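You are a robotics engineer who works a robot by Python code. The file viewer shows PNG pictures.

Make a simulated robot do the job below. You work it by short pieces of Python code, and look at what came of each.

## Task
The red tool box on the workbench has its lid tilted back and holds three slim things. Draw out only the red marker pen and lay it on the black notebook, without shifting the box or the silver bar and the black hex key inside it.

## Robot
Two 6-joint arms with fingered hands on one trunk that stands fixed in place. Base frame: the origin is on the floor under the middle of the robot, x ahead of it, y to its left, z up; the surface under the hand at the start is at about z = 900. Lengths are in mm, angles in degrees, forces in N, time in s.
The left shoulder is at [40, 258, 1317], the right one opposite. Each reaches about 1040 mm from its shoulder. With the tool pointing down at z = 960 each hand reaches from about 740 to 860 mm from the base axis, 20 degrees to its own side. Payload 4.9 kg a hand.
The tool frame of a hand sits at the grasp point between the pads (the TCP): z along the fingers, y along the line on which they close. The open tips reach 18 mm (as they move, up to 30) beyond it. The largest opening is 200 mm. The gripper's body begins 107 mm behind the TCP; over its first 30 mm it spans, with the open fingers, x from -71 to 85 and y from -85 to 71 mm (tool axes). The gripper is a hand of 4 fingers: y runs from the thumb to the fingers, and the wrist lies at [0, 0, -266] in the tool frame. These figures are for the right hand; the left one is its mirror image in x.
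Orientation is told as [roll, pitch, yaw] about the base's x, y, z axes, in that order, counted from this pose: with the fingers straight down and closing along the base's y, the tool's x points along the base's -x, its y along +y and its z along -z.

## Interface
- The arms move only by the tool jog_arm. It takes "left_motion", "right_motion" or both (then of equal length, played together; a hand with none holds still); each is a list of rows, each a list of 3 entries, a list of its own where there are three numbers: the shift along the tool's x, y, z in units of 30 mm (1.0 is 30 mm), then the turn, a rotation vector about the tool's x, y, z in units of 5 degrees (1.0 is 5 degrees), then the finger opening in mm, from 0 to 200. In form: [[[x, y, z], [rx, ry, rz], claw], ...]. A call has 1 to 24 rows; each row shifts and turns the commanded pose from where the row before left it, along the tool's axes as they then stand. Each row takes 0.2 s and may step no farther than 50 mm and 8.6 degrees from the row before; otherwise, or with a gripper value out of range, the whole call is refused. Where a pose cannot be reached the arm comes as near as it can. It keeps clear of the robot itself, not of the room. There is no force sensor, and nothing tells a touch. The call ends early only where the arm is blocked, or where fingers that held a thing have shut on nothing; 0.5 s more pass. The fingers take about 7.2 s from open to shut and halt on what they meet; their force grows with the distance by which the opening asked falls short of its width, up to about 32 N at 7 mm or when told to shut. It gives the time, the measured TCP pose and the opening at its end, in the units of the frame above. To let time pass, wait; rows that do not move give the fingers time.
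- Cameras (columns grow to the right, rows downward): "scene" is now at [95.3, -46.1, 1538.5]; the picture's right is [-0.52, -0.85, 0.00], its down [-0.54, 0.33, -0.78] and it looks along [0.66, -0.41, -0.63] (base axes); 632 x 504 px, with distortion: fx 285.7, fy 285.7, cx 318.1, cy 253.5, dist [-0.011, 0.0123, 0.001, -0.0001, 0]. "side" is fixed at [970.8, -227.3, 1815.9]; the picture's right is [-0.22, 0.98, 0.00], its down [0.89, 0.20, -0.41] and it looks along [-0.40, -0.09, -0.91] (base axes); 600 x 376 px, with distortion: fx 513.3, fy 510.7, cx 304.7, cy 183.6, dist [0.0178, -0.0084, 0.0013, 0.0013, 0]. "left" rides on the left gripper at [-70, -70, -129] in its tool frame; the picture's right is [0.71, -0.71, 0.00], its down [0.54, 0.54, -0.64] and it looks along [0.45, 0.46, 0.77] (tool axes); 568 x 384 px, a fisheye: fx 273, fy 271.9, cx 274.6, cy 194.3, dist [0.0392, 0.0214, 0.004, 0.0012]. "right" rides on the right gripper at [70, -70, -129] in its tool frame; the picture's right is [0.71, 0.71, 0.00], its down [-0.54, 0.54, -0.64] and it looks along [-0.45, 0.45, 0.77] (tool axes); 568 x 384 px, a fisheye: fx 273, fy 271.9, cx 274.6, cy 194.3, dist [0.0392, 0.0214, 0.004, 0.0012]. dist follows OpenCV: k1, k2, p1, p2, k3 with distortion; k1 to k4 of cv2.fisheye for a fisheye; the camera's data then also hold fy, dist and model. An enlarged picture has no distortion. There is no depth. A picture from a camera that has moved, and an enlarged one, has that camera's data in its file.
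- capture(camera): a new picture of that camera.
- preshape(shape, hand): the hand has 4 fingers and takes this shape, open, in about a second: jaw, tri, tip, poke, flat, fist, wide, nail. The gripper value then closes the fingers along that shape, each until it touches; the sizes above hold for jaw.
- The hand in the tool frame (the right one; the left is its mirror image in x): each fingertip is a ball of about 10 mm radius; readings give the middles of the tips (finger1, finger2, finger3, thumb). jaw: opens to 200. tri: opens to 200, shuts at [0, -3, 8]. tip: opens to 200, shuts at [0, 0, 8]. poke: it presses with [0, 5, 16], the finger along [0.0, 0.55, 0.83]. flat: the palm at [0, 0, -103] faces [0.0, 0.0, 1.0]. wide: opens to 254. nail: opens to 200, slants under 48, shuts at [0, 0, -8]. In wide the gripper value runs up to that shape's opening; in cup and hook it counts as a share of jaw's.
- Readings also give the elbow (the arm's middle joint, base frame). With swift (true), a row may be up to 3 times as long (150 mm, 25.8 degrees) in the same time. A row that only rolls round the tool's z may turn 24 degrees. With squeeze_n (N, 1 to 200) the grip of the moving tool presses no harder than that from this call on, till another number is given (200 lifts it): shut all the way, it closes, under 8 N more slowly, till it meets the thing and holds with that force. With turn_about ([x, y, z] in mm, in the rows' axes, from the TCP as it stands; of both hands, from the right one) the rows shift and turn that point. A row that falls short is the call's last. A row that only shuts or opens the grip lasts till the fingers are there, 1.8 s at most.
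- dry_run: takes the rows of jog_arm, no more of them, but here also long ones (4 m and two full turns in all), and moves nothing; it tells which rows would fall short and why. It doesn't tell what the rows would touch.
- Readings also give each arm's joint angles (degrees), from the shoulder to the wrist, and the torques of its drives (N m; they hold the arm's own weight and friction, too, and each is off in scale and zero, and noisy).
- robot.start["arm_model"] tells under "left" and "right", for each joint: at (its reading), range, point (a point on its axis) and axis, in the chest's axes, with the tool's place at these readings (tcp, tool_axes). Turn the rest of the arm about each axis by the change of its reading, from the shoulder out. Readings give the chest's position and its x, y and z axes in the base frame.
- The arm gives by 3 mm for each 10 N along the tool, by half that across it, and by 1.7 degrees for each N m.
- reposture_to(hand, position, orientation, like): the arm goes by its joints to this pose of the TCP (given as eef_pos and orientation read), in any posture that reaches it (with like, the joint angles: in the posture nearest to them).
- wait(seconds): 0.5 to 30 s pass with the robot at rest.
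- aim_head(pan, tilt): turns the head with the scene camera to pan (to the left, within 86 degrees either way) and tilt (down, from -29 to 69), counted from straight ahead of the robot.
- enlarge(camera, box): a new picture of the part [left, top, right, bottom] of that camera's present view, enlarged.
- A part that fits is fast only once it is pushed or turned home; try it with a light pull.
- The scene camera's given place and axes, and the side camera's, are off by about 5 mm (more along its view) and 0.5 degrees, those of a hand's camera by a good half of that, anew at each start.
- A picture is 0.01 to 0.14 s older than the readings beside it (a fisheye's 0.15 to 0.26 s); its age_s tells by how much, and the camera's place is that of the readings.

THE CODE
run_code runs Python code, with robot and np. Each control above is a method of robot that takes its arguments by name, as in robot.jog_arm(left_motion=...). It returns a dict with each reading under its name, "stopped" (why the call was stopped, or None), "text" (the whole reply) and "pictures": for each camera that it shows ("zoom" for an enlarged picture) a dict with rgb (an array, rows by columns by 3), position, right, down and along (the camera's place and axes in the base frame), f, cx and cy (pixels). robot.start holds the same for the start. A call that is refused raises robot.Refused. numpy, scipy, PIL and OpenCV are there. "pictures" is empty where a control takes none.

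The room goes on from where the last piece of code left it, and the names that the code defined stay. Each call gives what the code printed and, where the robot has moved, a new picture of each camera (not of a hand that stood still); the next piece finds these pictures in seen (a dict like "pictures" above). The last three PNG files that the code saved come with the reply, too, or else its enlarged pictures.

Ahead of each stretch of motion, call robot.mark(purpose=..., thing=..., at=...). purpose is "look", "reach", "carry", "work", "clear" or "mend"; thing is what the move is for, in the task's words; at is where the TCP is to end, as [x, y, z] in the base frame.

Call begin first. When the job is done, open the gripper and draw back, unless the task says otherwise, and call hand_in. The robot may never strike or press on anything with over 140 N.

Request:
begin()

```text
The code runs in /workdir/runs/start0.
time_s: 0.0
left_eef_pos: [741.9, 6.8, 1130.2]
left_orientation: [0.0, -0.1, -24.4]
left_finger_gap: 200.0
left_shape: jaw
left_fingertips: [[-110.0, -0.3, 8.5], [0.0, 110.7, 8.1], [110.1, -0.3, 8.2], [-0.4, -110.2, 7.7]]
left_joint angles: [75.1, -20.9, 0.0, 38.8, 58.4, -152.8, 147.6]
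left_joint torques: [22.49, -5.07, 1.69, 12.09, -0.11, -0.06, -0.2]
left_elbow: [385.2, 125.6, 1256.8]
right_eef_pos: [488.8, -556.4, 1108.2]
right_orientation: [0.0, 0.1, -24.4]
right_finger_gap: 199.9
right_shape: jaw
right_fingertips: [[109.4, 0.5, 7.7], [-0.3, 108.6, 7.2], [-109.0, 1.0, 7.5], [0.0, -110.2, 7.9]]
right_joint angles: [-11.2, 115.5, 0.0, 100.8, 139.2, -88.5, -29.5]
right_joint torques: [12.34, 12.35, 0.38, -4.85, -0.45, -0.04, -0.02]
right_elbow: [101.6, -595.5, 1468.0]
chest position: [0.4, 0.1, 1317.6]
chest axes: [[1.0, 0.0, 0.0], [0.0, 1.0, 0.0], [0.0, 0.0, 1.0]]
head pan, tilt: [-31.5, 39.1]
at 0 s; pictures: scene, right, left, side
```

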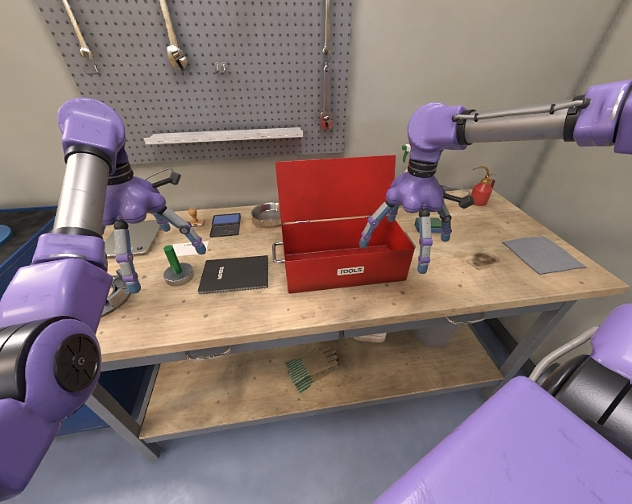

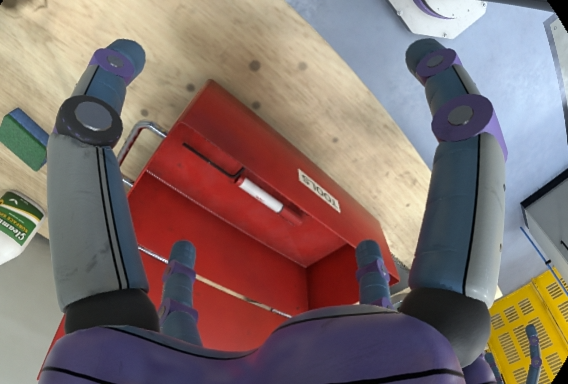

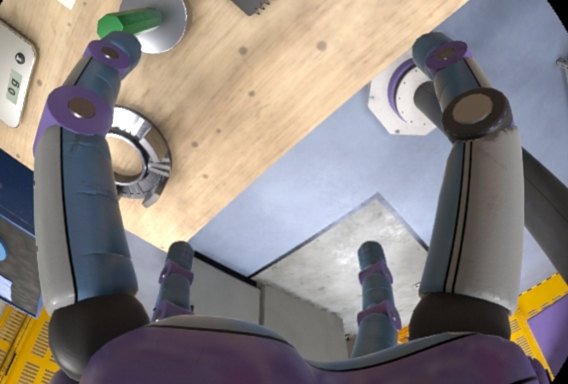

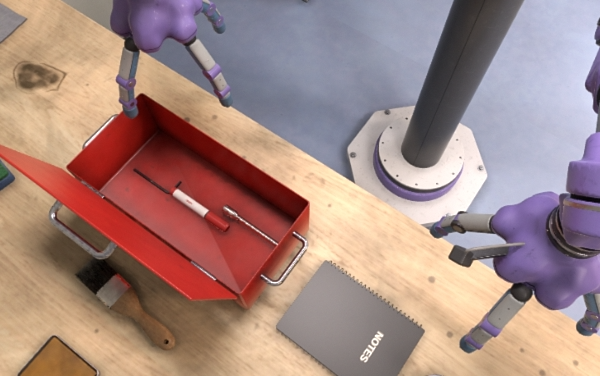

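```python
import pprint
s=robot.start
for k,v in s.items():
    if k not in('pictures','text'): pprint.pprint((k,v))
for k,v in s['pictures'].items(): print(k,{a:b for a,b in v.items() if a!='rgb'})
z1=robot.enlarge(camera='side',box=[110,140,310,270])
z2=robot.enlarge(camera='right',box=[160,120,340,250])
z3=robot.enlarge(camera='scene',box=[185,145,435,310])
for z in (z1,z2,z3): print({a:b for a,b in z['pictures']['zoom'].items() if a!='rgb'}, z['pictures']['zoom']['rgb'].shape)
```

```text
('stopped', None)
('time_s', 0.0)
('left_eef_pos', [741.9, 6.8, 1130.2])
('left_orientation', [0.0, -0.1, -24.4])
('left_finger_gap', 200.0)
('left_shape', 'jaw')
('left_fingertips',
 [[-110.0, -0.3, 8.5],
  [0.0, 110.7, 8.1],
  [110.1, -0.3, 8.2],
  [-0.4, -110.2, 7.7]])
('left_joint angles', [75.1, -20.9, 0.0, 38.8, 58.4, -152.8, 147.6])
('left_joint torques', [22.49, -5.07, 1.69, 12.09, -0.11, -0.06, -0.2])
('left_elbow', [385.2, 125.6, 1256.8])
('right_eef_pos', [488.8, -556.4, 1108.2])
('right_orientation', [0.0, 0.1, -24.4])
('right_finger_gap', 199.9)
('right_shape', 'jaw')
('right_fingertips',
 [[109.4, 0.5, 7.7],
  [-0.3, 108.6, 7.2],
  [-109.0, 1.0, 7.5],
  [0.0, -110.2, 7.9]])
('right_joint angles', [-11.2, 115.5, 0.0, 100.8, 139.2, -88.5, -29.5])
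('right_joint torques', [12.34, 12.35, 0.38, -4.85, -0.45, -0.04, -0.02])
('right_elbow', [101.6, -595.5, 1468.0])
('chest position', [0.4, 0.1, 1317.6])
('chest axes', [[1.0, 0.0, 0.0], [0.0, 1.0, 0.0], [0.0, 0.0, 1.0]])
('head pan, tilt', [-31.5, 39.1])
('arm_model',
 {'left': {'at': [75.08, -20.9, 0.0, 38.75, 58.37, -152.81, 147.59],
           'axis': [[0.0, -1.0, 0.0],
                    [0.2575, 0.0, 0.9663],
                    [0.0, 0.0, 0.0],
                    [-0.3447, -0.9342, 0.0918],
                    [-0.8652, 0.2782, -0.4173],
                    [-0.8578, -0.1205, 0.4996],
                    [-0.0006, -0.0002, 1.0]],
           'point': [[40.0, 181.6, 0.0],
                     [40.0, 258.1, 0.0],
                     [141.1, 218.2, -26.9],
                     [385.3, 125.0, -58.1],
                     [507.4, 82.3, -34.6],
                     [741.4, 7.0, 78.3],
                     [741.5, 7.0, 23.3]],
           'range': [[-66.0, 170.0],
                     [-23.0, 147.0],
                     [0.0, 0.0],
                     [2.0, 144.0],
                     [-164.0, 164.0],
                     [-164.0, 164.0],
                     [-172.0, 172.0]],
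           'slides': [False, False, False, False, False, False, False],
           'tcp': [741.6, 7.1, -187.4],
           'tool_axes': [[-0.9106, 0.4133, -0.0005],
                         [0.4133, 0.9106, 0.0004],
                         [0.0006, 0.0002, -1.0]]},
  'right': {'at': [-11.18, 115.55, 0.0, 100.8, 139.17, -88.5, -29.52],
            'axis': [[0.0, -1.0, 0.0],
                     [-0.981, 0.0, 0.1939],
                     [0.0, 0.0, 0.0],
                     [0.1749, 0.4313, 0.8851],
                     [0.948, 0.1691, -0.2697],
                     [0.5102, -0.6998, -0.5001],
                     [0.0001, -0.0001, -1.0]],
            'point': [[40.0, -181.7, 0.0],
                      [40.0, -258.1, 0.0],
                      [49.4, -359.1, 47.4],
                      [103.3, -594.8, 151.5],
                      [232.7, -602.3, 129.6],
                      [489.2, -556.5, 56.6],
                      [489.2, -556.5, 1.6]],
            'range': [[-66.0, 170.0],
                      [-23.0, 147.0],
                      [0.0, 0.0],
                      [2.0, 144.0],
                      [-164.0, 164.0],
                      [-164.0, 164.0],
                      [-172.0, 172.0]],
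            'slides': [False, False, False, False, False, False, False],
            'tcp': [489.2, -556.6, -209.1],
            'tool_axes': [[-0.9108, 0.4129, -0.0001],
                          [0.4129, 0.9108, -0.0001],
                          [0.0001, -0.0001, -1.0]]}})
scene {'position': array([  95.3,  -46.1, 1538.5]), 'right': array([-0.5224, -0.8527,  0.    ]), 'down': array([-0.5376,  0.3293, -0.7763]), 'along': array([ 0.6619, -0.4055, -0.6304]), 'f': 285.7, 'cx': 318.1, 'cy': 253.5, 'fy': 285.7, 'dist': array([-0.011 ,  0.0123,  0.001 , -0.0001,  0.    ]), 'model': 'radial', 'age_s': 0.039}
right {'position': array([ 396.1, -591.3, 1236.5]), 'right': array([-3.512e-01,  9.363e-01,  2.000e-04]), 'down': array([0.7169, 0.2688, 0.6433]), 'along': array([ 0.6022,  0.2261, -0.7657]), 'f': 273.0, 'cx': 274.6, 'cy': 194.3, 'fy': 271.9, 'dist': array([0.0392, 0.0214, 0.004 , 0.0012]), 'model': 'fisheye', 'age_s': 0.173}
left {'position': array([ 775.7,  -85.3, 1257.6]), 'right': array([-0.9362, -0.3512, -0.0027]), 'down': array([-0.271 ,  0.7174,  0.6418]), 'along': array([-0.2235,  0.6016, -0.7668]), 'f': 273.0, 'cx': 274.6, 'cy': 194.3, 'fy': 271.9, 'dist': array([0.0392, 0.0214, 0.004 , 0.0012]), 'model': 'fisheye', 'age_s': 0.228}
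side {'position': array([ 970.8, -227.3, 1815.9]), 'right': array([-0.2167,  0.9762,  0.    ]), 'down': array([ 0.8903,  0.1977, -0.4103]), 'along': array([-0.4005, -0.0889, -0.912 ]), 'f': 513.3, 'cx': 304.7, 'cy': 183.6, 'fy': 510.7, 'dist': array([ 0.0178, -0.0084,  0.0013,  0.0013,  0.    ]), 'model': 'radial', 'age_s': 0.042}
{'position': array([ 970.8, -227.3, 1815.9]), 'right': array([-0.2167,  0.9762,  0.    ]), 'down': array([ 0.8903,  0.1977, -0.4103]), 'along': array([-0.4005, -0.0889, -0.912 ]), 'f': 1479.5, 'cx': 572.7, 'cy': 126.4, 'age_s': 0.042} (377, 600, 3)
{'position': array([ 396.1, -591.3, 1236.5]), 'right': array([-3.512e-01,  9.363e-01,  2.000e-04]), 'down': array([0.7169, 0.2688, 0.6433]), 'along': array([ 0.6022,  0.2261, -0.7657]), 'f': 808.7, 'cx': 366.2, 'cy': 314.5, 'age_s': 0.173} (568, 568, 3)
{'position': array([  95.3,  -46.1, 1538.5]), 'right': array([-0.5224, -0.8527,  0.    ]), 'down': array([-0.5376,  0.3293, -0.7763]), 'along': array([ 0.6619, -0.4055, -0.6304]), 'f': 719.9, 'cx': 336.3, 'cy': 318.1, 'age_s': 0.039} (504, 632, 3)
at 0 s; pictures: 002_zoom.png, 003_zoom.png, 004_zoom.png
```

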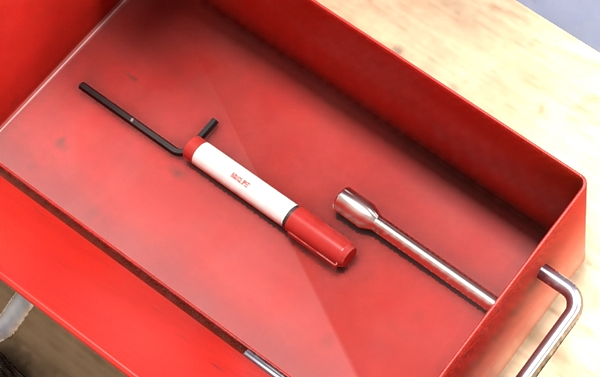

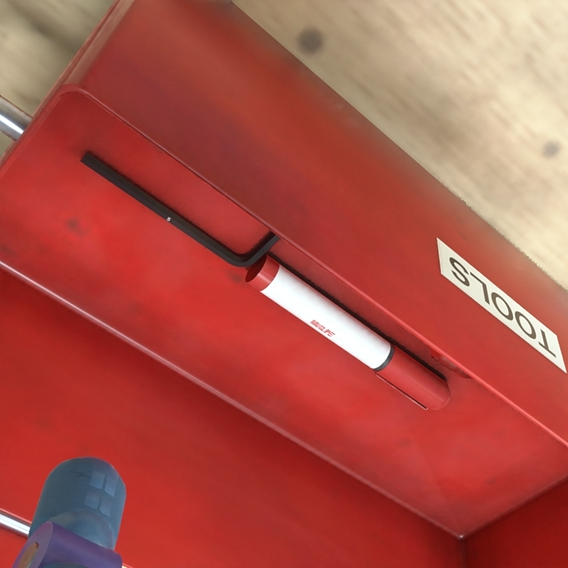

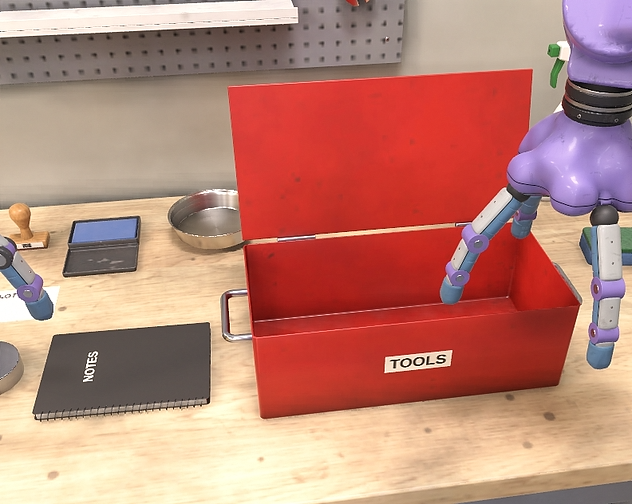

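```python
import cv2
from PIL import Image, ImageDraw
np.set_printoptions(precision=1,suppress=True)
def ray(c,u,v):
    K=np.array([[c['f'],0,c['cx']],[0,c.get('fy',c['f']),c['cy']],[0,0,1.]])
    p=np.array([[[u,v]]],float)
    if c.get('model')=='fisheye': x,y=cv2.fisheye.undistortPoints(p,K,np.array(c['dist'],float))[0,0]
    elif c.get('model')=='radial': x,y=cv2.undistortPoints(p,K,np.array(c['dist'],float))[0,0]
    else: x,y=(u-c['cx'])/c['f'],(v-c['cy'])/c['f']
    d=x*np.array(c['right'])+y*np.array(c['down'])+np.array(c['along'])
    return np.array(c['position'],float),d/np.linalg.norm(d)
def proj(c,P):
    P=np.atleast_2d(np.array(P,float))
    R=np.array([c['right'],c['down'],c['along']],float); Q=(P-c['position'])@R.T
    K=np.array([[c['f'],0,c['cx']],[0,c.get('fy',c['f']),c['cy']],[0,0,1.]])
    if c.get('model')=='fisheye': return cv2.fisheye.projectPoints(Q[None],np.zeros(3),np.zeros(3),K,np.array(c['dist'],float))[0].reshape(-1,2)
    d=np.array(c['dist'],float) if c.get('model')=='radial' else np.zeros(5)
    return cv2.projectPoints(Q,np.zeros(3),np.zeros(3),K,d)[0].reshape(-1,2)
def tri(*obs):
    A=np.zeros((3,3));b=np.zeros(3);rs=[ray(*o) for o in obs]
    for o,d in rs:
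        M=np.eye(3)-np.outer(d,d);A+=M;b+=M@o
    P=np.linalg.solve(A,b)
    return P,np.array([np.linalg.norm(np.cross(P-o,d)) for o,d in rs])
def onz(c,u,v,z):
    o,d=ray(c,u,v);return o+d*(z-o[2])/d[2]
Z1,Z2,Z3=[z['pictures']['zoom'] for z in(z1,z2,z3)]
S0=s['pictures']
print('hex long end',tri((Z1,81,86),(Z2,84,157)))
print('hex short end',tri((Z1,215,121),(Z2,276,237)))
print('hex glint',tri((Z1,132,119.5),(Z2,169,220)))
print('marker butt',tri((Z1,189,147),(Z2,256,270)))
print('marker ring',tri((Z1,290,216),(Z2,383,356)))
print('marker cap end',tri((Z1,348,257),(Z2,441,397)))
print('rim front left',tri((Z1,585,177),(Z3,255,338)))
print('rim front right',tri((S0['side'],141,93),(Z3,581,305),(Z2,66,88)))
def zoom(cam,box,name=None):
    z=robot.enlarge(camera=cam,box=box)['pictures']['zoom'];return z
Z4=zoom('side',[0,70,330,330]);Z5=zoom('side',[255,245,445,376]);Z6=zoom('side',[155,170,255,240])
```

```text
hex long end (array([ 614.1, -649.3,  905.4]), array([1.2, 1.2]))
hex short end (array([ 621.6, -552.4,  909.9]), array([1.1, 1.1]))
hex glint (array([ 631.7, -605.4,  909.2]), array([1.1, 1.1]))
marker butt (array([ 643.7, -559.2,  913. ]), array([2., 2.]))
marker ring (array([ 675.8, -479. ,  913.5]), array([2.3, 2.3]))
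marker cap end (array([ 694.6, -435.2,  912.4]), array([1.6, 1.6]))
rim front left (array([ 653.5, -287.2, 1022.9]), array([3.6, 3.6]))
rim front right (array([ 511.3, -635.3, 1024.9]), array([2.3, 3.7, 3.3]))
at 0 s; pictures: 005_zoom.png, 006_zoom.png, 007_zoom.png
```

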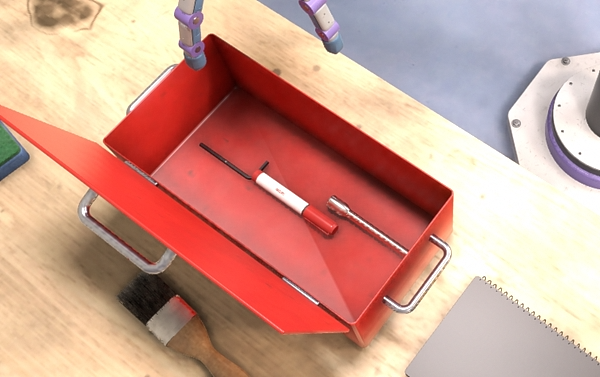

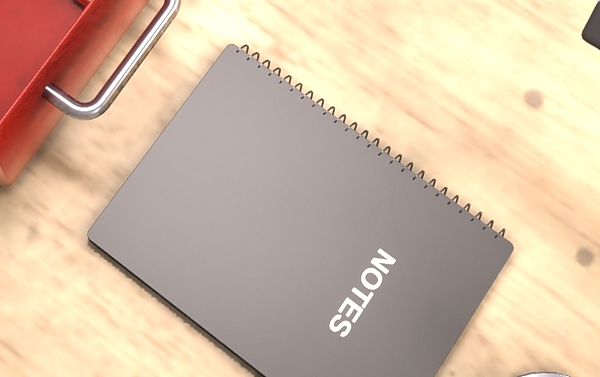

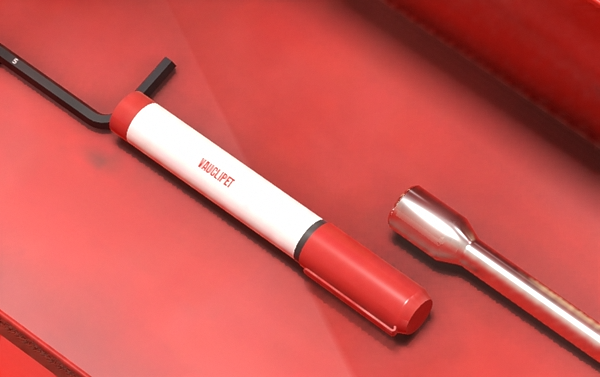

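```python
print('rim back left',tri((Z4,353,324),(Z3,245,245)), onz(Z4,353,324,1023))
print('rim back right',onz(Z4,104,140,1023), 'FL',onz(Z4,452,191,1023),'FR',onz(Z4,213,34,1023))
print('lid top left',tri((Z4,283,334),(Z3,229,87)))
print('lid top right (scene)',[onz(Z3,531,69,z) for z in (1170,1190,1200)])
print('bottom FL',onz(Z3,262,418,900),'bottom FR',onz(Z3,559,384,900), 'bottom BL',onz(Z4,361,347,900))
print('floor FR',onz(Z4,238,86,903))
print('nb c1',tri((Z5,229,43),(Z3,211,399)))
print('nb c2',tri((Z5,515,245),(Z3,33,413)))
print('nb c3',tri((Z5,87,237),(Z3,210,322)))
print('nb c4',onz(Z3,53,334,912))
print('NOTES',tri((Z5,364,293),(Z3,90,367)))
for n,uv,z in [('butt',(122,111),912),('ring',(311,240),912),('capend',(420,315),912),('sock end',(403,208),912),('neck',(470,250),912),('bar',(600,352),908),('hexbend',(106,122),905),('hexshort',(170,62),905),('edgeA',(228,155),912),('edgeB',(201,194),912),('capA',(375,252),912),('capB',(343,298),912),('sockA',(440,197),912),('sockB',(409,242),912)]:
    print(n,onz(Z6,*uv,z))
Z7=zoom('right',[220,160,320,235])
```

```text
rim back left (array([ 827.6, -358.8, 1022.6]), array([3.1, 3.1])) [ 826.8 -361.8 1023. ]
rim back right [ 679.5 -710.  1023. ] FL [ 653.8 -291.2 1023. ] FR [ 508.7 -634.8 1023. ]
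lid top left (array([ 881.9, -380.4, 1210.3]), array([3., 3.]))
lid top right (scene) [array([ 815.1, -810.1, 1170. ]), array([ 776. , -768.6, 1190. ]), array([ 756.5, -747.9, 1200. ])]
bottom FL [ 650.  -281.2  900. ] bottom FR [ 505.9 -627.9  900. ] bottom BL [ 829.4 -365.6  900. ]
floor FR [ 514.5 -631.7  903. ]
nb c1 (array([ 711.2, -244.4,  899.8]), array([2.4, 2.4]))
nb c2 (array([797.1, -51.1, 903.8]), array([2.6, 2.6]))
nb c3 (array([ 848.3, -303.7,  901.7]), array([2.6, 2.6]))
nb c4 [ 923.1 -106.7  912. ]
NOTES (array([ 844. , -134.4,  901.7]), array([3.2, 3.2]))
butt [ 643.5 -561.3  912. ]
ring [ 676.2 -480.6  912. ]
capend [ 694.7 -435.6  912. ]
sock end [ 657.6 -452.5  912. ]
neck [ 667.7 -425.1  912. ]
bar [ 693.  -371.8  908. ]
hexbend [ 646.4 -568.1  905. ]
hexshort [ 618.7 -553.   905. ]
edgeA [ 651.6 -519.   912. ]
edgeB [ 668.  -523.7  912. ]
capA [ 675.7 -457.4  912. ]
capB [ 694.5 -463.5  912. ]
sockA [ 650.8 -440.8  912. ]
sockB [ 669.5 -446.8  912. ]
at 0 s; pictures: 008_zoom.png
```

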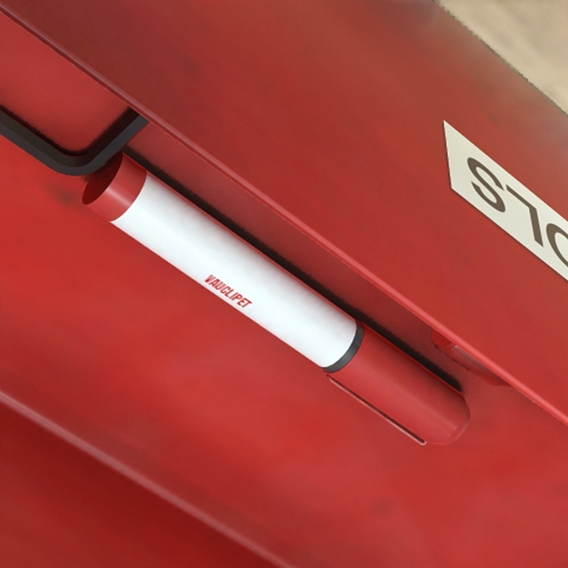

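```python
from scipy.spatial.transform import Rotation as Rot, Slerp
R0=np.diag([-1.,1,-1])
def Rof(o): return Rot.from_euler('xyz',o,degrees=True).as_matrix()@R0
def oof(R): return Rot.from_matrix(R@R0.T).as_euler('xyz',degrees=True)
def rows_for(p,R,poses):
    rows=[]
    for q,Q,g in poses:
        rows.append([(R.T@(np.array(q)-p)/30).tolist(),(Rot.from_matrix(R.T@Q).as_rotvec(degrees=True)/5).tolist(),float(g)])
        p,R=np.array(q,float),Q
    return rows
cp=np.array(s['right_eef_pos']);cR=Rof(s['right_orientation'])
print(cR.T*100)
ang=np.radians(22.3);U=np.array([np.sin(ang),np.cos(ang),0]);V=np.array([np.cos(ang),-np.sin(ang),0])
Rg=Rof([0,0,-112.3]);print(Rg.T*100)
M=np.array([669.2,-497.8,912])
NB=np.array([822.5,-177.5,915])
for lean,off in [(0,0),(0,-30),(5,0),(5,-15),(8,0)]:
    Rp=Rot.from_rotvec(-U*np.radians(lean)).as_matrix()@Rg
    P=NB+V*off-U*10
    poses=[(M+[0,0,160],Rg,40),(M,Rg,30),(M+[0,0,160],Rg,18),(P+[0,0,150],Rp,18),(P,Rp,18)]
    r=robot.dry_run(right_motion=rows_for(cp,cR,poses));print(lean,off,P,Rp[:,2]*100,r['text'])
```

```text
[[ -91.1   41.3    0.2]
 [  41.3   91.1   -0. ]
 [  -0.2    0.1 -100. ]]
[[  37.9   92.5    0. ]
 [  92.5  -37.9    0. ]
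 [   0.     0.  -100. ]]
0 0 [ 818.7 -186.8  915. ] [   0.    0. -100.] right hand would fall short: row 1, 2, 3, 4, 5 (row 1: joint 4 at its end (1 is at the shoulder); short by 79.0 mm and 36.0 degrees; no clear posture reaches the last pose from here; it does with the tool turned by [12.0, -28.0, 0.0] degrees about the base axes)
right fingertips at the last pose, as now bent (base frame): [[861.0, -86.0, 907.0], [920.0, -228.0, 907.0], [778.0, -288.0, 907.0], [718.0, -145.0, 907.0]]
0 -30 [ 790.9 -175.4  915. ] [   0.    0. -100.] right hand would fall short: row 1, 2, 3, 4, 5 (row 1: joint 4 at its end (1 is at the shoulder); short by 79.0 mm and 36.0 degrees; another posture of the arm reaches the last pose)
right fingertips at the last pose, as now bent (base frame): [[833.0, -75.0, 907.0], [892.0, -217.0, 907.0], [750.0, -276.0, 907.0], [690.0, -134.0, 907.0]]
5 0 [ 818.7 -186.8  915. ] [  8.1  -3.3 -99.6] right hand would fall short: row 1, 2, 3, 4, 5 (row 1: joint 4 at its end (1 is at the shoulder); short by 79.0 mm and 36.0 degrees; another posture of the arm reaches the last pose)
right fingertips at the last pose, as now bent (base frame): [[861.0, -86.0, 907.0], [920.0, -228.0, 917.0], [779.0, -288.0, 907.0], [719.0, -146.0, 897.0]]
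5 -15 [ 804.8 -181.1  915. ] [  8.1  -3.3 -99.6] right hand would fall short: row 1, 2, 3, 4, 5 (row 1: joint 4 at its end (1 is at the shoulder); short by 79.0 mm and 36.0 degrees; another posture of the arm reaches the last pose)
right fingertips at the last pose, as now bent (base frame): [[847.0, -81.0, 907.0], [907.0, -223.0, 917.0], [765.0, -282.0, 907.0], [705.0, -140.0, 897.0]]
8 0 [ 818.7 -186.8  915. ] [ 12.9  -5.3 -99. ] right hand would fall short: row 1, 2, 3, 4, 5 (row 1: joint 4 at its end (1 is at the shoulder); short by 79.0 mm and 36.0 degrees; another posture of the arm reaches the last pose)
right fingertips at the last pose, as now bent (base frame): [[862.0, -87.0, 907.0], [920.0, -228.0, 922.0], [779.0, -288.0, 907.0], [720.0, -146.0, 891.0]]
at 0 s; pictures: scene, side
```

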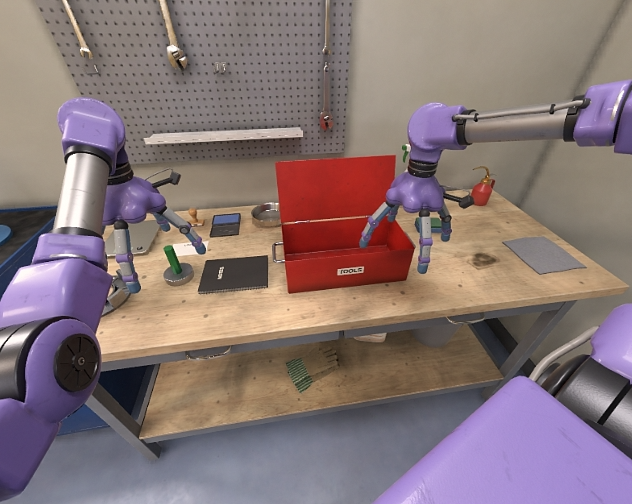

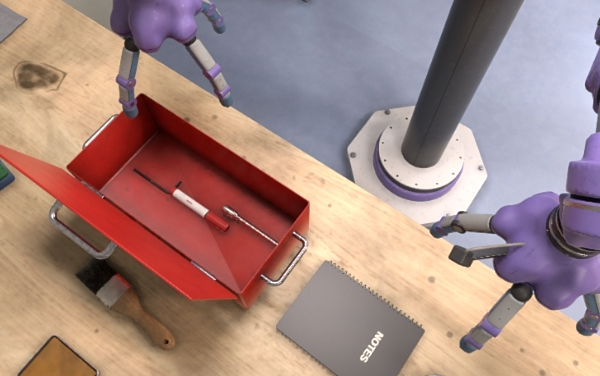

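```python
from scipy.optimize import least_squares
AM=s['arm_model'];CH=np.array(s['chest position'])
def fk(q,side='right',pts=False):
    m=AM[side];T=np.eye(4);P=[]
    for i in range(7):
        a=np.array(m['axis'][i]);p=np.array(m['point'][i])
        P.append(T[:3,:3]@p+T[:3,3]+CH)
        if np.linalg.norm(a)<.5: continue
        R=Rot.from_rotvec(a/np.linalg.norm(a)*np.radians(q[i]-m['at'][i])).as_matrix()
        D=np.eye(4);D[:3,:3]=R;D[:3,3]=p-R@p;T=T@D
    p=T[:3,:3]@np.array(m['tcp'])+T[:3,3]+CH;R=T[:3,:3]@np.array(m['tool_axes']).T
    return (p,R,np.array(P)) if pts else (p,R)
idx=[0,1,3,4,5,6]
def ik(p,R,q0,side='right'):
    rg=np.array(AM[side]['range'])[idx]
    def f(x):
        q=np.zeros(7);q[idx]=x;a,B=fk(q,side)
        return np.r_[a-p,Rot.from_matrix(R.T@B).as_rotvec()*300]
    r=least_squares(f,np.clip(np.array(q0,float)[idx],rg[:,0]+.01,rg[:,1]-.01),bounds=(rg[:,0],rg[:,1]),max_nfev=60)
    q=np.zeros(7);q[idx]=r.x;return q,np.linalg.norm(r.fun)
def allik(p,R,n=40):
    rg=np.array(AM['right']['range']);out=[];rs=np.random.RandomState(0)
    for i in range(n):
        q,e=ik(p,R,rs.uniform(rg[:,0],rg[:,1]))
        if e<.5 and not any(np.abs(q-o).max()<2 for o in out): out.append(q)
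    return out
q0=np.array(s['right_joint angles'])
print(fk(q0,pts=True))
Rp=Rot.from_rotvec(-U*np.radians(5)).as_matrix()@Rg
for n,p,R in [('start',cp,cR),('above',M+[0,0,190],Rg),('grasp',M,Rg),('place',NB-U*10-V*15,Rp)]:
    print(n)
    for q in allik(p,R): print('  ',q,'elbow',fk(q,pts=True)[2][3])
```

```text
(array([ 489.5, -556.3, 1108.1]), array([[-0.9,  0.4, -0. ],
       [ 0.4,  0.9,  0. ],
       [ 0. ,  0. , -1. ]]), array([[  40.4, -181.6, 1317.6],
       [  40.4, -258. , 1317.6],
       [  49.8, -359. , 1364.9],
       [ 103.7, -594.8, 1468.8],
       [ 233.1, -602.3, 1446.8],
       [ 489.6, -556.5, 1373.8],
       [ 489.5, -556.4, 1318.8]]))
start
   [-11.1 115.4   0.  100.9 -93.   88.8  98.5] elbow [ 103.2 -595.3 1468.1]
   [-11.1 115.4   0.  100.9 139.2 -88.8 -29.4] elbow [ 103.2 -595.2 1468.1]
above
grasp
   [ 41.6  24.7   0.   64.4 146.8 137.8 139. ] elbow [ 290.  -413.7 1085.7]
   [  41.6   24.7    0.    64.4   71.5 -137.8   63.7] elbow [ 290.  -413.8 1085.7]
place
   [  63.4   -6.7    0.    31.    30.  -109.6   63.3] elbow [ 386.5 -214.2 1181. ]
at 0 s; pictures: none, as the robot has not moved
```

```python
def arm_ik(W,qi=(40,25,65)):
    def f(x):
        return fk([x[0],x[1],0,x[2],0,0,0],pts=True)[2][5]-W
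    r=least_squares(f,qi);x=r.x
    P=fk([x[0],x[1],0,x[2],0,0,0],pts=True)[2]
    d=P[5]-P[4];return x,d/np.linalg.norm(d),np.linalg.norm(r.fun)
for j6 in (90,120,140,150,155,160,164,180):
    p,R,P=fk([40,25,0,65,70,-j6,0],pts=True);d=P[5]-P[4];d/=np.linalg.norm(d);print(j6,np.degrees(np.arccos(d@R[:,2])))
def lean(a,b,base=None):
    # a: fingers toward +V (back), b: fingers toward +U (left)
    return Rot.from_rotvec(np.radians(-U*a+V*b)).as_matrix()@(Rg if base is None else base)
def bend(p,R,qi=(40,25,65)):
    x,d,e=arm_ik(p-R[:,2]*265.7,qi);return np.degrees(np.arccos(d@R[:,2])),x,e
for z in (915,950,980,1010,1040,1070,1100):
    p=np.array([M[0],M[1],z])
    print(z,bend(p,Rg)[1],[(a,b,round(float(bend(p,lean(a,b))[0]),1)) for a,b in [(0,0),(10,0),(20,0),(-10,0),(0,5),(0,10),(0,20),(0,-10)]])
print('z=1060 map, rows u, cols v')
for u in (-200,-150,-100,-50,0,50,100,150,200,250,300,350):
    print(u,[round(float(bend(np.array([M[0],M[1],1060])+U*u+V*v,Rg)[0]),1) for v in(-150,-100,-50,0,25,50)])
```

```text
90 75.50890251789781
120 97.16448296367619
140 108.91946137838451
150 113.52976832380712
155 115.43200295450931
160 117.03159991825622
164 118.07730137190322
180 119.98268342208847
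915 [41.7 24.7 64.6] [(0, 0, 108.1), (10, 0, 102.2), (20, 0, 94.2), (-10, 0, 111.0), (0, 5, 106.7), (0, 10, 105.0), (0, 20, 101.1), (0, -10, 109.9)]
950 [43.6 25.3 66.6] [(0, 0, 111.9), (10, 0, 106.0), (20, 0, 98.1), (-10, 0, 115.0), (0, 5, 110.4), (0, 10, 108.6), (0, 20, 104.5), (0, -10, 113.7)]
980 [45.6 25.6 67.8] [(0, 0, 115.0), (10, 0, 109.2), (20, 0, 101.4), (-10, 0, 118.1), (0, 5, 113.5), (0, 10, 111.7), (0, 20, 107.3), (0, -10, 116.8)]
1010 [47.8 25.9 68.5] [(0, 0, 117.9), (10, 0, 112.3), (20, 0, 104.7), (-10, 0, 121.0), (0, 5, 116.5), (0, 10, 114.6), (0, 20, 110.2), (0, -10, 119.7)]
1040 [50.3 26.  68.9] [(0, 0, 120.8), (10, 0, 115.3), (20, 0, 107.9), (-10, 0, 123.7), (0, 5, 119.3), (0, 10, 117.5), (0, 20, 112.9), (0, -10, 122.4)]
1070 [53.1 26.  68.8] [(0, 0, 123.4), (10, 0, 118.2), (20, 0, 111.0), (-10, 0, 126.2), (0, 5, 122.0), (0, 10, 120.2), (0, 20, 115.7), (0, -10, 124.9)]
1100 [56.1 25.8 68.4] [(0, 0, 125.9), (10, 0, 121.0), (20, 0, 114.1), (-10, 0, 128.4), (0, 5, 124.6), (0, 10, 122.9), (0, 20, 118.4), (0, -10, 127.3)]
z=1060 map, rows u, cols v
-200 [91.1, 111.4, 117.7, 116.5, 113.9, 109.5]
-150 [100.6, 117.4, 120.7, 118.6, 116.0, 112.0]
-100 [115.9, 122.8, 123.5, 120.4, 117.6, 113.7]
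-50 [125.2, 127.3, 125.9, 121.8, 118.7, 114.7]
0 [131.8, 130.7, 127.6, 122.6, 119.2, 115.1]
50 [136.1, 132.9, 128.5, 122.7, 119.1, 114.7]
100 [138.2, 133.7, 128.5, 122.1, 118.2, 113.5]
150 [138.3, 133.2, 127.6, 120.7, 116.5, 111.3]
200 [136.8, 131.7, 125.8, 118.5, 113.9, 107.7]
250 [134.4, 129.4, 123.3, 115.4, 110.0, 100.5]
300 [131.3, 126.3, 119.9, 110.9, 103.0, 95.3]
350 [127.8, 122.6, 115.5, 103.1, 95.3, 95.3]
at 0 s; pictures: none, as the robot has not moved
```

```python
BC=np.array([667.5,-498.5,0]);a2=np.radians(22.7);BU=np.array([np.sin(a2),np.cos(a2),0]);BV=np.array([np.cos(a2),-np.sin(a2),0])
def tobox(P):
    P=np.atleast_2d(P)-BC;return np.c_[P@BU,P@BV,P[:,2]]
from scipy.spatial import cKDTree
pts=[]
for u in np.arange(-188,189,4):
    for z in np.arange(900,1025,4): pts+=[(u,-94,z),(u,94,z)]
    for t in np.linspace(0,1,50): pts.append((u,94+58*t,1024+187*t))
for v in np.arange(-94,95,4):
    for z in np.arange(900,1025,4): pts+=[(-187,v,z),(187,v,z)]
BT=cKDTree(np.array(pts,float))
def handpts(gap,side=146):
    H=[]
    for tip,base in [((side,0,-5),(50,0,-125)),((-side,0,-5),(-50,0,-125)),((0,gap/2+10,8),(0,55,-110)),((0,-gap/2-10,8),(0,-55,-110))]:
        for t in np.linspace(0,1,8): H.append((*(np.array(tip)*(1-t)+np.array(base)*t),10+8*min(1,t*3)))
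    H+=[(70,-70,-129,25),(0,0,-150,70),(0,0,-266,55)]
    return np.array(H)
def clear(p,R,gap,side=146):
    H=handpts(gap,side);W=H[:,:3]@R.T+p;d=BT.query(tobox(W))[0]-H[:,3];i=d.argmin();return round(float(d[i]),1),int(i)
for tp,tR in [(M+[0,0,180]-V*20,lean(18,0)),(M+[0,0,200]-V*60,lean(25,0)),(M+[0,0,200]-V*50-U*60,lean(20,8))]:
    q1,e=ik(tp,tR,[45,26,0,75,85,-155,70]);print('target',tp,q1,e)
    for t in np.linspace(0,1,11):
        p,R,P=fk(q0+(q1-q0)*t,pts=True);print('  ',round(t,1),tobox(p)[0],oof(R),'z',R[:,2]*100,clear(p,R,200),clear(p,R,200,110))
```

```text
target [ 650.7 -490.2 1092. ] [  39.1   32.5    0.    94.5   94.4 -157.5   89. ] 6.321466494393631e-13
   0.0 [-122.  -142.  1108.1] [  0.1   0.  -24.4] z [  -0.     0.1 -100. ] (78.3, 16) (78.3, 16)
   0.1 [-143.1 -138.6 1104.2] [  0.9  -0.9 -33.7] z [   2.2    0.4 -100. ] (67.5, 16) (67.5, 16)
   0.2 [-157.4 -133.2 1096. ] [  1.9  -1.7 -42.9] z [  4.5   0.4 -99.9] (57.8, 16) (57.8, 16)
   0.3 [-164.2 -125.3 1085.3] [  3.2  -2.4 -52.1] z [  7.    0.1 -99.8] (53.6, 16) (53.6, 16)
   0.4 [-162.9 -114.7 1073.7] [  4.6  -2.9 -61.1] z [  9.5  -0.6 -99.5] (59.6, 16) (59.6, 16)
   0.5 [-153.4 -101.3 1063.5] [  6.3  -3.2 -70. ] z [ 12.2  -1.5 -99.2] (75.3, 17) (59.3, 8)
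   0.6 [-135.8  -85.6 1056.3] [  8.1  -3.3 -78.8] z [ 15.   -2.8 -98.8] (67.6, 25) (49.3, 8)
   0.7 [-110.7  -68.3 1054.2] [ 10.2  -3.1 -87.5] z [ 18.   -4.5 -98.3] (36.3, 0) (26.6, 0)
   0.8 [ -78.7  -50.5 1058.6] [ 12.6  -2.5 -96. ] z [ 21.2  -6.5 -97.5] (23.1, 0) (26.4, 0)
   0.9 [ -41.   -33.5 1070.9] [  15.2   -1.5 -104.3] z [ 24.7  -8.9 -96.5] (29.7, 16) (29.7, 16)
   1.0 [   1.2  -18.7 1092. ] [  18.     0.  -112.3] z [ 28.6 -11.7 -95.1] (23.4, 16) (23.4, 16)
target [ 613.7 -475.  1112. ] [  31.2   39.3    0.   108.9   95.5 -151.    92. ] 5.126581960175086e-13
   0.0 [-122.  -142.  1108.1] [  0.1   0.  -24.4] z [  -0.     0.1 -100. ] (78.3, 16) (78.3, 16)
   0.1 [-135.  -146.3 1099. ] [  0.4  -0.3 -32.9] z [   0.8    0.4 -100. ] (65.3, 16) (65.3, 16)
   0.2 [-141.6 -147.2 1088.5] [  0.9  -1.  -41.3] z [   2.3    0.1 -100. ] (51.0, 16) (51.0, 16)
   0.3 [-141.9 -144.3 1078. ] [  1.7  -2.  -49.6] z [  4.6  -0.7 -99.9] (39.3, 16) (39.3, 16)
   0.4 [-135.9 -137.7 1068.9] [  3.1  -3.3 -57.9] z [  7.7  -2.  -99.7] (37.4, 16) (37.4, 16)
   0.5 [-124.  -127.8 1062.7] [  5.2  -4.6 -66.5] z [ 11.5  -3.7 -99.3] (48.8, 16) (44.1, 8)
   0.6 [-106.7 -115.2 1060.7] [  8.1  -5.6 -75.3] z [ 16.1  -5.8 -98.5] (56.0, 8) (42.8, 8)
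   0.7 [ -84.6 -100.8 1063.9] [ 11.8  -6.  -84.4] z [ 21.3  -8.1 -97.4] (55.1, 8) (46.5, 8)
   0.8 [ -58.7  -85.8 1073.2] [ 16.   -5.3 -93.7] z [ 27.  -10.6 -95.7] (47.4, 0) (42.6, 0)
   0.9 [ -29.8  -71.3 1089.2] [  20.5   -3.4 -103. ] z [ 32.9 -13.3 -93.5] (51.4, 0) (53.5, 0)
   1.0 [   0.9  -58.7 1112. ] [  25.     0.  -112.3] z [ 39.1 -16.  -90.6] (60.0, 24) (60.0, 24)
target [ 600.2 -534.3 1112. ] [  27.5   57.4    0.   101.3  104.2 -127.6   77.4] 2.8821376700897383e-13
   0.0 [-122.  -142.  1108.1] [  0.1   0.  -24.4] z [  -0.     0.1 -100. ] (78.3, 16) (78.3, 16)
   0.1 [-132.3 -138.4 1107.6] [  1.3  -1.2 -33.3] z [   3.     0.7 -100. ] (71.7, 16) (71.7, 16)
   0.2 [-139.1 -133.6 1105.4] [  2.9  -2.2 -42.1] z [  6.3   1.2 -99.8] (69.1, 16) (69.1, 16)
   0.3 [-142.2 -127.3 1102.4] [  4.8  -2.8 -50.9] z [  9.6   1.5 -99.5] (71.9, 16) (71.9, 16)
   0.4 [-141.3 -119.5 1099.1] [  7.   -3.  -59.7] z [ 13.2   1.6 -99.1] (80.2, 16) (78.4, 8)
   0.5 [-136.6 -110.1 1096.3] [  9.4  -2.7 -68.5] z [ 16.8   1.6 -98.6] (90.3, 8) (77.3, 8)
   0.6 [-128.1  -99.4 1094.6] [ 11.8  -1.8 -77.2] z [ 20.6   1.5 -97.8] (89.7, 24) (74.9, 8)
   0.7 [-115.8  -87.4 1094.7] [ 14.2  -0.3 -85.8] z [ 24.6   1.2 -96.9] (83.9, 24) (71.1, 8)
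   0.8 [-100.   -74.7 1097.4] [ 16.5   1.8 -94.3] z [ 28.5   0.8 -95.8] (76.2, 24) (66.9, 8)
   0.9 [ -81.   -61.4 1103. ] [  18.5    4.5 -102.7] z [ 32.6   0.3 -94.5] (67.4, 24) (65.1, 8)
   1.0 [ -59.   -48.3 1112. ] [  20.1    7.8 -110.9] z [ 36.7  -0.3 -93. ] (59.5, 16) (59.5, 16)
at 0 s; pictures: none, as the robot has not moved
```

```python
tp=M+[0,0,205]-V*48-U*58;tR=lean(20,7)
q1,e=ik(tp,tR,[30,55,0,100,100,-130,77]);print(q1,e,min(clear(*fk(q0+(q1-q0)*t),200) for t in np.linspace(0,1,21)))
def show(r):
    for k in ('stopped','time_s','right_eef_pos','right_orientation','right_finger_gap','right_shape','right_fingertips','right_joint angles','right_joint torques'): print(k,r.get(k))
robot.mark(purpose='reach',thing='red marker pen',at=[669.2,-497.8,915])
r=robot.preshape(shape='nail',hand='right');show(r)
r=robot.reposture_to(hand='right',position=tp.tolist(),orientation=oof(tR).tolist(),like=q1.tolist());show(r);print(r['text'])
cp,cR=tp.copy(),tR.copy()
```

```text
[  29.4   55.2    0.   101.   104.3 -132.    79.5] 3.128530532521156e-12 (59.1, 16)
stopped None
time_s 0.9
right_eef_pos [488.8, -556.4, 1108.2]
right_orientation [0.0, 0.1, -24.4]
right_finger_gap 199.9
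right_shape nail
right_fingertips [[143.6, 0.6, -11.2], [-0.3, 108.6, 7.2], [-142.3, -0.8, -10.4], [0.0, -110.2, 7.9]]
right_joint angles [-11.2, 115.6, 0.0, 100.8, 139.2, -88.5, -29.5]
right_joint torques [12.23, 12.2, 0.46, -4.92, -0.4, -0.01, 0.0]
stopped None
time_s 4.8
right_eef_pos [603.0, -533.4, 1117.6]
right_orientation [20.0, 6.9, -111.1]
right_finger_gap 199.7
right_shape nail
right_fingertips [[144.6, 0.2, -13.5], [-0.3, 108.6, 7.2], [-146.0, 0.4, -13.2], [0.0, -110.2, 7.9]]
right_joint angles [-17.9, 125.0, 0.0, 100.9, 129.3, -53.2, 49.6]
right_joint torques [13.89, 9.77, 0.4, -6.57, -0.43, 0.25, -0.04]
time_s: 4.8
left_eef_pos: [742.0, 7.0, 1130.1]
left_orientation: [0.0, -0.1, -24.4]
left_finger_gap: 200.1
left_shape: jaw
left_fingertips: [[-110.0, -0.3, 8.5], [0.0, 110.7, 8.1], [110.1, -0.3, 8.2], [-0.4, -110.2, 7.7]]
left_joint angles: [75.1, -20.9, 0.0, 38.8, 58.4, -152.8, 147.6]
left_joint torques: [22.34, -5.03, 1.46, 12.18, -0.13, 0.0, -0.25]
left_elbow: [385.2, 125.6, 1256.8]
right_eef_pos: [603.0, -533.4, 1117.6]
right_orientation: [20.0, 6.9, -111.1]
right_finger_gap: 199.7
right_shape: nail
right_fingertips: [[144.6, 0.2, -13.5], [-0.3, 108.6, 7.2], [-146.0, 0.4, -13.2], [0.0, -110.2, 7.9]]
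right_joint angles: [-17.9, 125.0, 0.0, 100.9, 129.3, -53.2, 49.6]
right_joint torques: [13.89, 9.77, 0.4, -6.57, -0.43, 0.25, -0.04]
right_elbow: [139.0, -562.9, 1511.2]
chest position: [0.6, 0.3, 1317.6]
chest axes: [[1.0, 0.0, -0.0002], [0.0, 1.0, -0.0001], [0.0002, 0.0001, 1.0]]
head pan, tilt: [-31.5, 39.1]
at 5 s; pictures: scene, right, side
```

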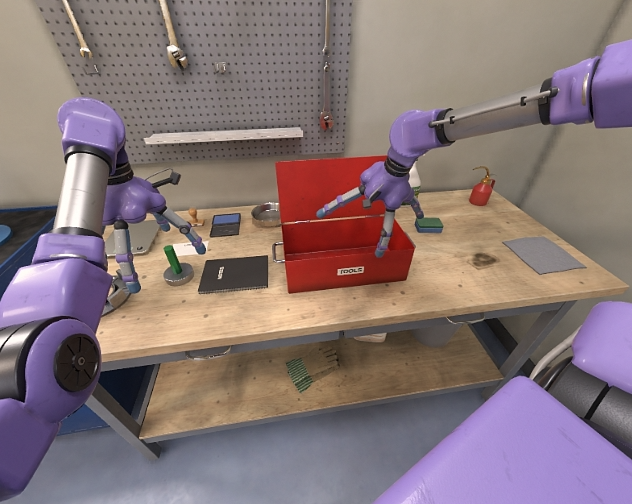

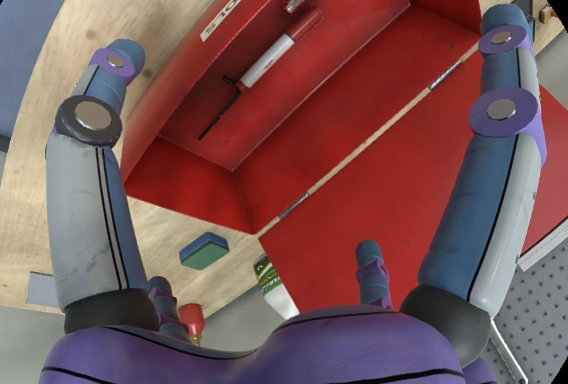

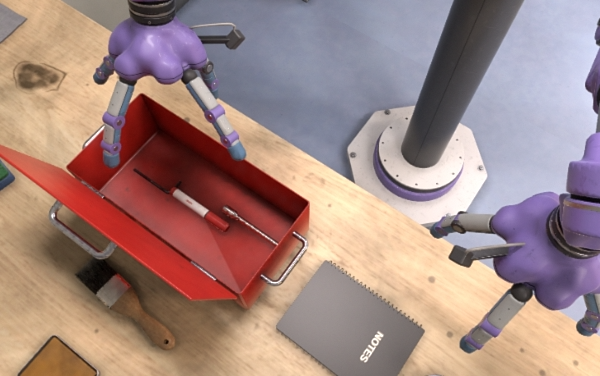

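```python
qn=np.array(r['right_joint angles']);print(fk(qn)[0],oof(fk(qn)[1]),cp,oof(cR))
for q in allik(cp,cR,60): print(q)
Z8=zoom('right',[190,0,340,150]);print({a:b for a,b in Z8.items() if a!='rgb'})
for tp,tR in [(M+[0,0,200]-V*30,lean(20,0)),(M+[0,0,200]-V*15,lean(18,0)),(M+[0,0,220]-V*30+U*10,lean(22,0)),(M+[0,0,205]-V*25+U*30,lean(20,5)),(M+[0,0,205]-V*25+U*60,lean(18,10))]:
    q1,e=ik(tp,tR,[45,26,0,75,85,-155,70]);print('target',tp,q1,e)
    print(robot.dry_run(right_motion=rows_for(cp,cR,[(tp,tR,200)]))['text'].split('\n')[0])
    for t in np.linspace(0,1,11):
        p,R,P=fk(qn+(q1-qn)*t,pts=True);print('  ',round(t,1),tobox(p)[0],oof(R),clear(p,R,200),clear(p,R,60))
print(robot.dry_run(right_motion=rows_for(cp,cR,[(M,Rg,200)]))['text'].split('\n')[0])
```

```text
[ 602.9 -533.  1117.8] [  20.     6.9 -111. ] [ 602.8 -533.2 1117. ] [  20.1    6.9 -111.1]
[ -17.9  124.8    0.   101.   -79.2   53.1 -158.1]
[  29.4   55.2    0.   101.   104.3 -132.    79.5]
[-17.9 124.8   0.  101.  128.9 -53.1  49.9]
{'position': array([ 521.9, -441.5, 1222.2]), 'right': array([0.9, 0.4, 0.3]), 'down': array([ 0. , -0.7,  0.7]), 'along': array([ 0.5, -0.6, -0.6]), 'f': 810.8, 'cx': 319.8, 'cy': 701.1, 'age_s': 0.202}
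target [ 641.4 -486.4 1112. ] [  38.7   33.9    0.    98.3   99.2 -161.1   94.1] 3.5015534226733947e-13
every row is in reach
   0.0 [ -56.7  -46.3 1117.8] [  20.     6.9 -111. ] (59.2, 16) (63.8, 24)
   0.1 [ -89.7  -59.5 1116.9] [  17.6    7.5 -113.6] (69.3, 16) (63.4, 24)
   0.2 [-113.9  -71.5 1110.3] [  15.5    7.9 -115.5] (76.9, 16) (59.5, 24)
   0.3 [-128.9  -80.6 1099.7] [  13.6    8.  -116.7] (81.1, 16) (53.1, 24)
   0.4 [-134.5  -85.6 1087.5] [  12.3    7.9 -117.4] (79.2, 16) (45.3, 24)
   0.5 [-130.9  -85.9 1076. ] [  11.6    7.4 -117.4] (67.9, 0) (36.6, 24)
   0.6 [-118.5  -81.2 1067.8] [  11.6    6.5 -116.9] (59.1, 0) (27.4, 24)
   0.7 [ -98.1  -72.  1065.3] [  12.3    5.4 -116. ] (53.7, 9) (19.3, 24)
   0.8 [ -70.5  -59.1 1070.7] [  14.     3.9 -114.8] (40.9, 8) (19.3, 24)
   0.9 [ -37.   -44.1 1085.7] [  16.5    2.1 -113.5] (44.3, 16) (34.9, 24)
   1.0 [   1.1  -28.7 1112. ] [  20.    -0.  -112.3] (40.9, 16) (63.4, 24)
target [ 655.3 -492.1 1112. ] [  42.1   31.9    0.    93.1   99.1 -163.6   93.5] 3.172354288110889e-10
right hand would fall short: row 1 (row 1: joint 2 at its end (1 is at the shoulder); short by 5.0 mm and 1.0 degrees; another posture of the arm reaches the last pose)
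   0.0 [ -56.7  -46.3 1117.8] [  20.     6.9 -111. ] (59.2, 16) (63.8, 24)
   0.1 [ -93.2  -56.  1120.6] [  18.     7.6 -113.9] (67.5, 16) (66.9, 24)
   0.2 [-121.1  -65.5 1116. ] [  16.     8.1 -116.2] (73.6, 16) (63.8, 24)
   0.3 [-139.2  -72.7 1106. ] [  14.3    8.4 -117.8] (76.2, 16) (56.4, 24)
   0.4 [-146.9  -76.4 1093.2] [  12.8    8.4 -118.7] (74.7, 16) (46.1, 24)
   0.5 [-144.2  -75.5 1080.4] [  11.8    8.  -119. ] (66.4, 16) (34.6, 24)
   0.6 [-131.4  -69.8 1070.4] [  11.3    7.2 -118.6] (60.5, 16) (23.5, 24)
   0.7 [-109.3  -59.7 1066.1] [  11.6    6.1 -117.6] (49.5, 16) (16.5, 24)
   0.8 [ -78.9  -45.9 1070.2] [  12.8    4.5 -116.1] (38.3, 16) (21.6, 24)
   0.9 [ -41.6  -29.9 1084.9] [  14.9    2.5 -114.2] (29.1, 16) (41.0, 24)
   1.0 [   1.2  -13.7 1112. ] [  18.     0.  -112.3] (24.5, 16) (71.4, 24)
target [ 645.2 -477.2 1132. ] [  40.1   32.7    0.    99.9  100.3 -164.    96.8] 1.5233788029214086
right hand would fall short: row 1 (row 1: joint 2 at its end (1 is at the shoulder); short by 3.0 mm and 0.0 degrees; another posture of the arm reaches the last pose)
   0.0 [ -56.7  -46.3 1117.8] [  20.     6.9 -111. ] (59.2, 16) (63.8, 24)
   0.1 [ -88.9  -61.  1116.7] [  17.4    7.6 -113.7] (70.5, 16) (63.4, 24)
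   0.2 [-112.   -74.3 1110.1] [  15.1    8.1 -115.6] (79.2, 16) (60.2, 24)
   0.3 [-125.7  -84.2 1100. ] [  13.2    8.2 -116.8] (84.2, 16) (55.1, 24)
   0.4 [-129.8  -89.5 1088.7] [  11.9    8.  -117.4] (81.2, 0) (48.7, 24)
   0.5 [-124.8  -89.5 1078.7] [  11.3    7.5 -117.3] (70.0, 0) (41.1, 24)
   0.6 [-111.1  -84.2 1072.5] [  11.6    6.7 -116.7] (62.8, 0) (32.8, 24)
   0.7 [ -89.6  -74.1 1072.7] [  12.8    5.5 -115.7] (52.4, 8) (26.5, 24)
   0.8 [ -61.3  -60.2 1081.4] [  14.9    3.9 -114.5] (45.9, 8) (29.5, 24)
   0.9 [ -27.4  -44.2 1100.5] [  18.     2.1 -113.3] (50.3, 16) (48.3, 24)
   1.0 [  10.7  -28.4 1131.3] [  22.2    0.1 -112.2] (48.6, 16) (80.5, 24)
target [ 657.5 -460.6 1117. ] [  40.2   32.1    0.    97.1   97.9 -156.6   92. ] 6.32016532363584e-13
right hand would fall short: row 1 (row 1: joint 2 at its end (1 is at the shoulder); short by 6.0 mm and 0.0 degrees; another posture of the arm reaches the last pose)
   0.0 [ -56.7  -46.3 1117.8] [  20.     6.9 -111. ] (59.2, 16) (63.8, 24)
   0.1 [ -89.1  -57.2 1118.4] [  18.1    8.  -113.6] (68.0, 16) (64.6, 24)
   0.2 [-112.4  -67.2 1112.6] [  16.2    8.8 -115.5] (74.2, 16) (60.6, 24)
   0.3 [-125.9  -74.5 1102.4] [  14.7    9.5 -116.8] (77.0, 16) (53.1, 24)
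   0.4 [-129.3  -78.1 1090.2] [  13.5    9.9 -117.5] (75.8, 16) (43.6, 24)
   0.5 [-122.7  -77.2 1078.7] [  12.8    9.9 -117.6] (71.0, 16) (33.3, 24)
   0.6 [-106.7  -71.9 1070.6] [  12.7    9.6 -117.1] (56.1, 9) (23.7, 24)
   0.7 [ -82.   -62.6 1068.3] [  13.3    9.  -116.1] (37.5, 8) (18.1, 24)
   0.8 [ -49.8  -50.4 1074.1] [  14.7    8.  -114.7] (25.4, 8) (23.2, 24)
   0.9 [ -11.6  -36.9 1089.9] [  16.9    6.6 -113.1] (39.0, 16) (41.3, 24)
   1.0 [  31.1  -23.9 1117. ] [  20.     4.9 -111.4] (37.8, 16) (70.0, 24)
target [ 668.8 -432.8 1117. ] [  41.7   30.1    0.    95.1  100.1 -155.2   92.9] 4.071150983129677e-13
right hand would fall short: row 1 (row 1: joint 2 at its end (1 is at the shoulder); short by 19.0 mm and 0.0 degrees; another posture of the arm reaches the last pose)
   0.0 [ -56.7  -46.3 1117.8] [  20.     6.9 -111. ] (59.2, 16) (63.8, 24)
   0.1 [ -88.9  -55.9 1119.6] [  18.1    8.5 -114. ] (67.2, 16) (65.9, 24)
   0.2 [-111.6  -65.  1114.3] [  16.3   10.  -116.3] (72.8, 16) (62.1, 24)
   0.3 [-123.8  -71.8 1104.1] [  14.6   11.2 -117.9] (75.0, 16) (54.2, 24)
   0.4 [-125.2  -75.  1091.4] [  13.1   12.1 -118.8] (73.3, 16) (43.9, 24)
   0.5 [-115.8  -74.1 1079.3] [  12.1   12.8 -118.9] (63.1, 9) (32.9, 24)
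   0.6 [ -96.1  -68.9 1070.5] [  11.7   13.  -118.4] (42.7, 9) (23.2, 24)
   0.7 [ -67.2  -60.  1067.7] [  12.    12.9 -117.2] (18.1, 8) (18.1, 8)
   0.8 [ -30.2  -48.4 1073.3] [  13.1   12.3 -115.4] (16.5, 8) (16.5, 8)
   0.9 [  13.1  -35.8 1089.3] [  15.2   11.3 -113.2] (36.1, 16) (42.2, 24)
   1.0 [  61.1  -24.1 1117. ] [  18.2    9.8 -110.7] (35.9, 16) (70.8, 24)
right hand would fall short: row 1 (row 1: joint 2, 4 at its end (1 is at the shoulder); short by 82.0 mm and 8.0 degrees; another posture of the arm reaches the last pose)
at 5 s; pictures: scene, side, 018_zoom.png
```

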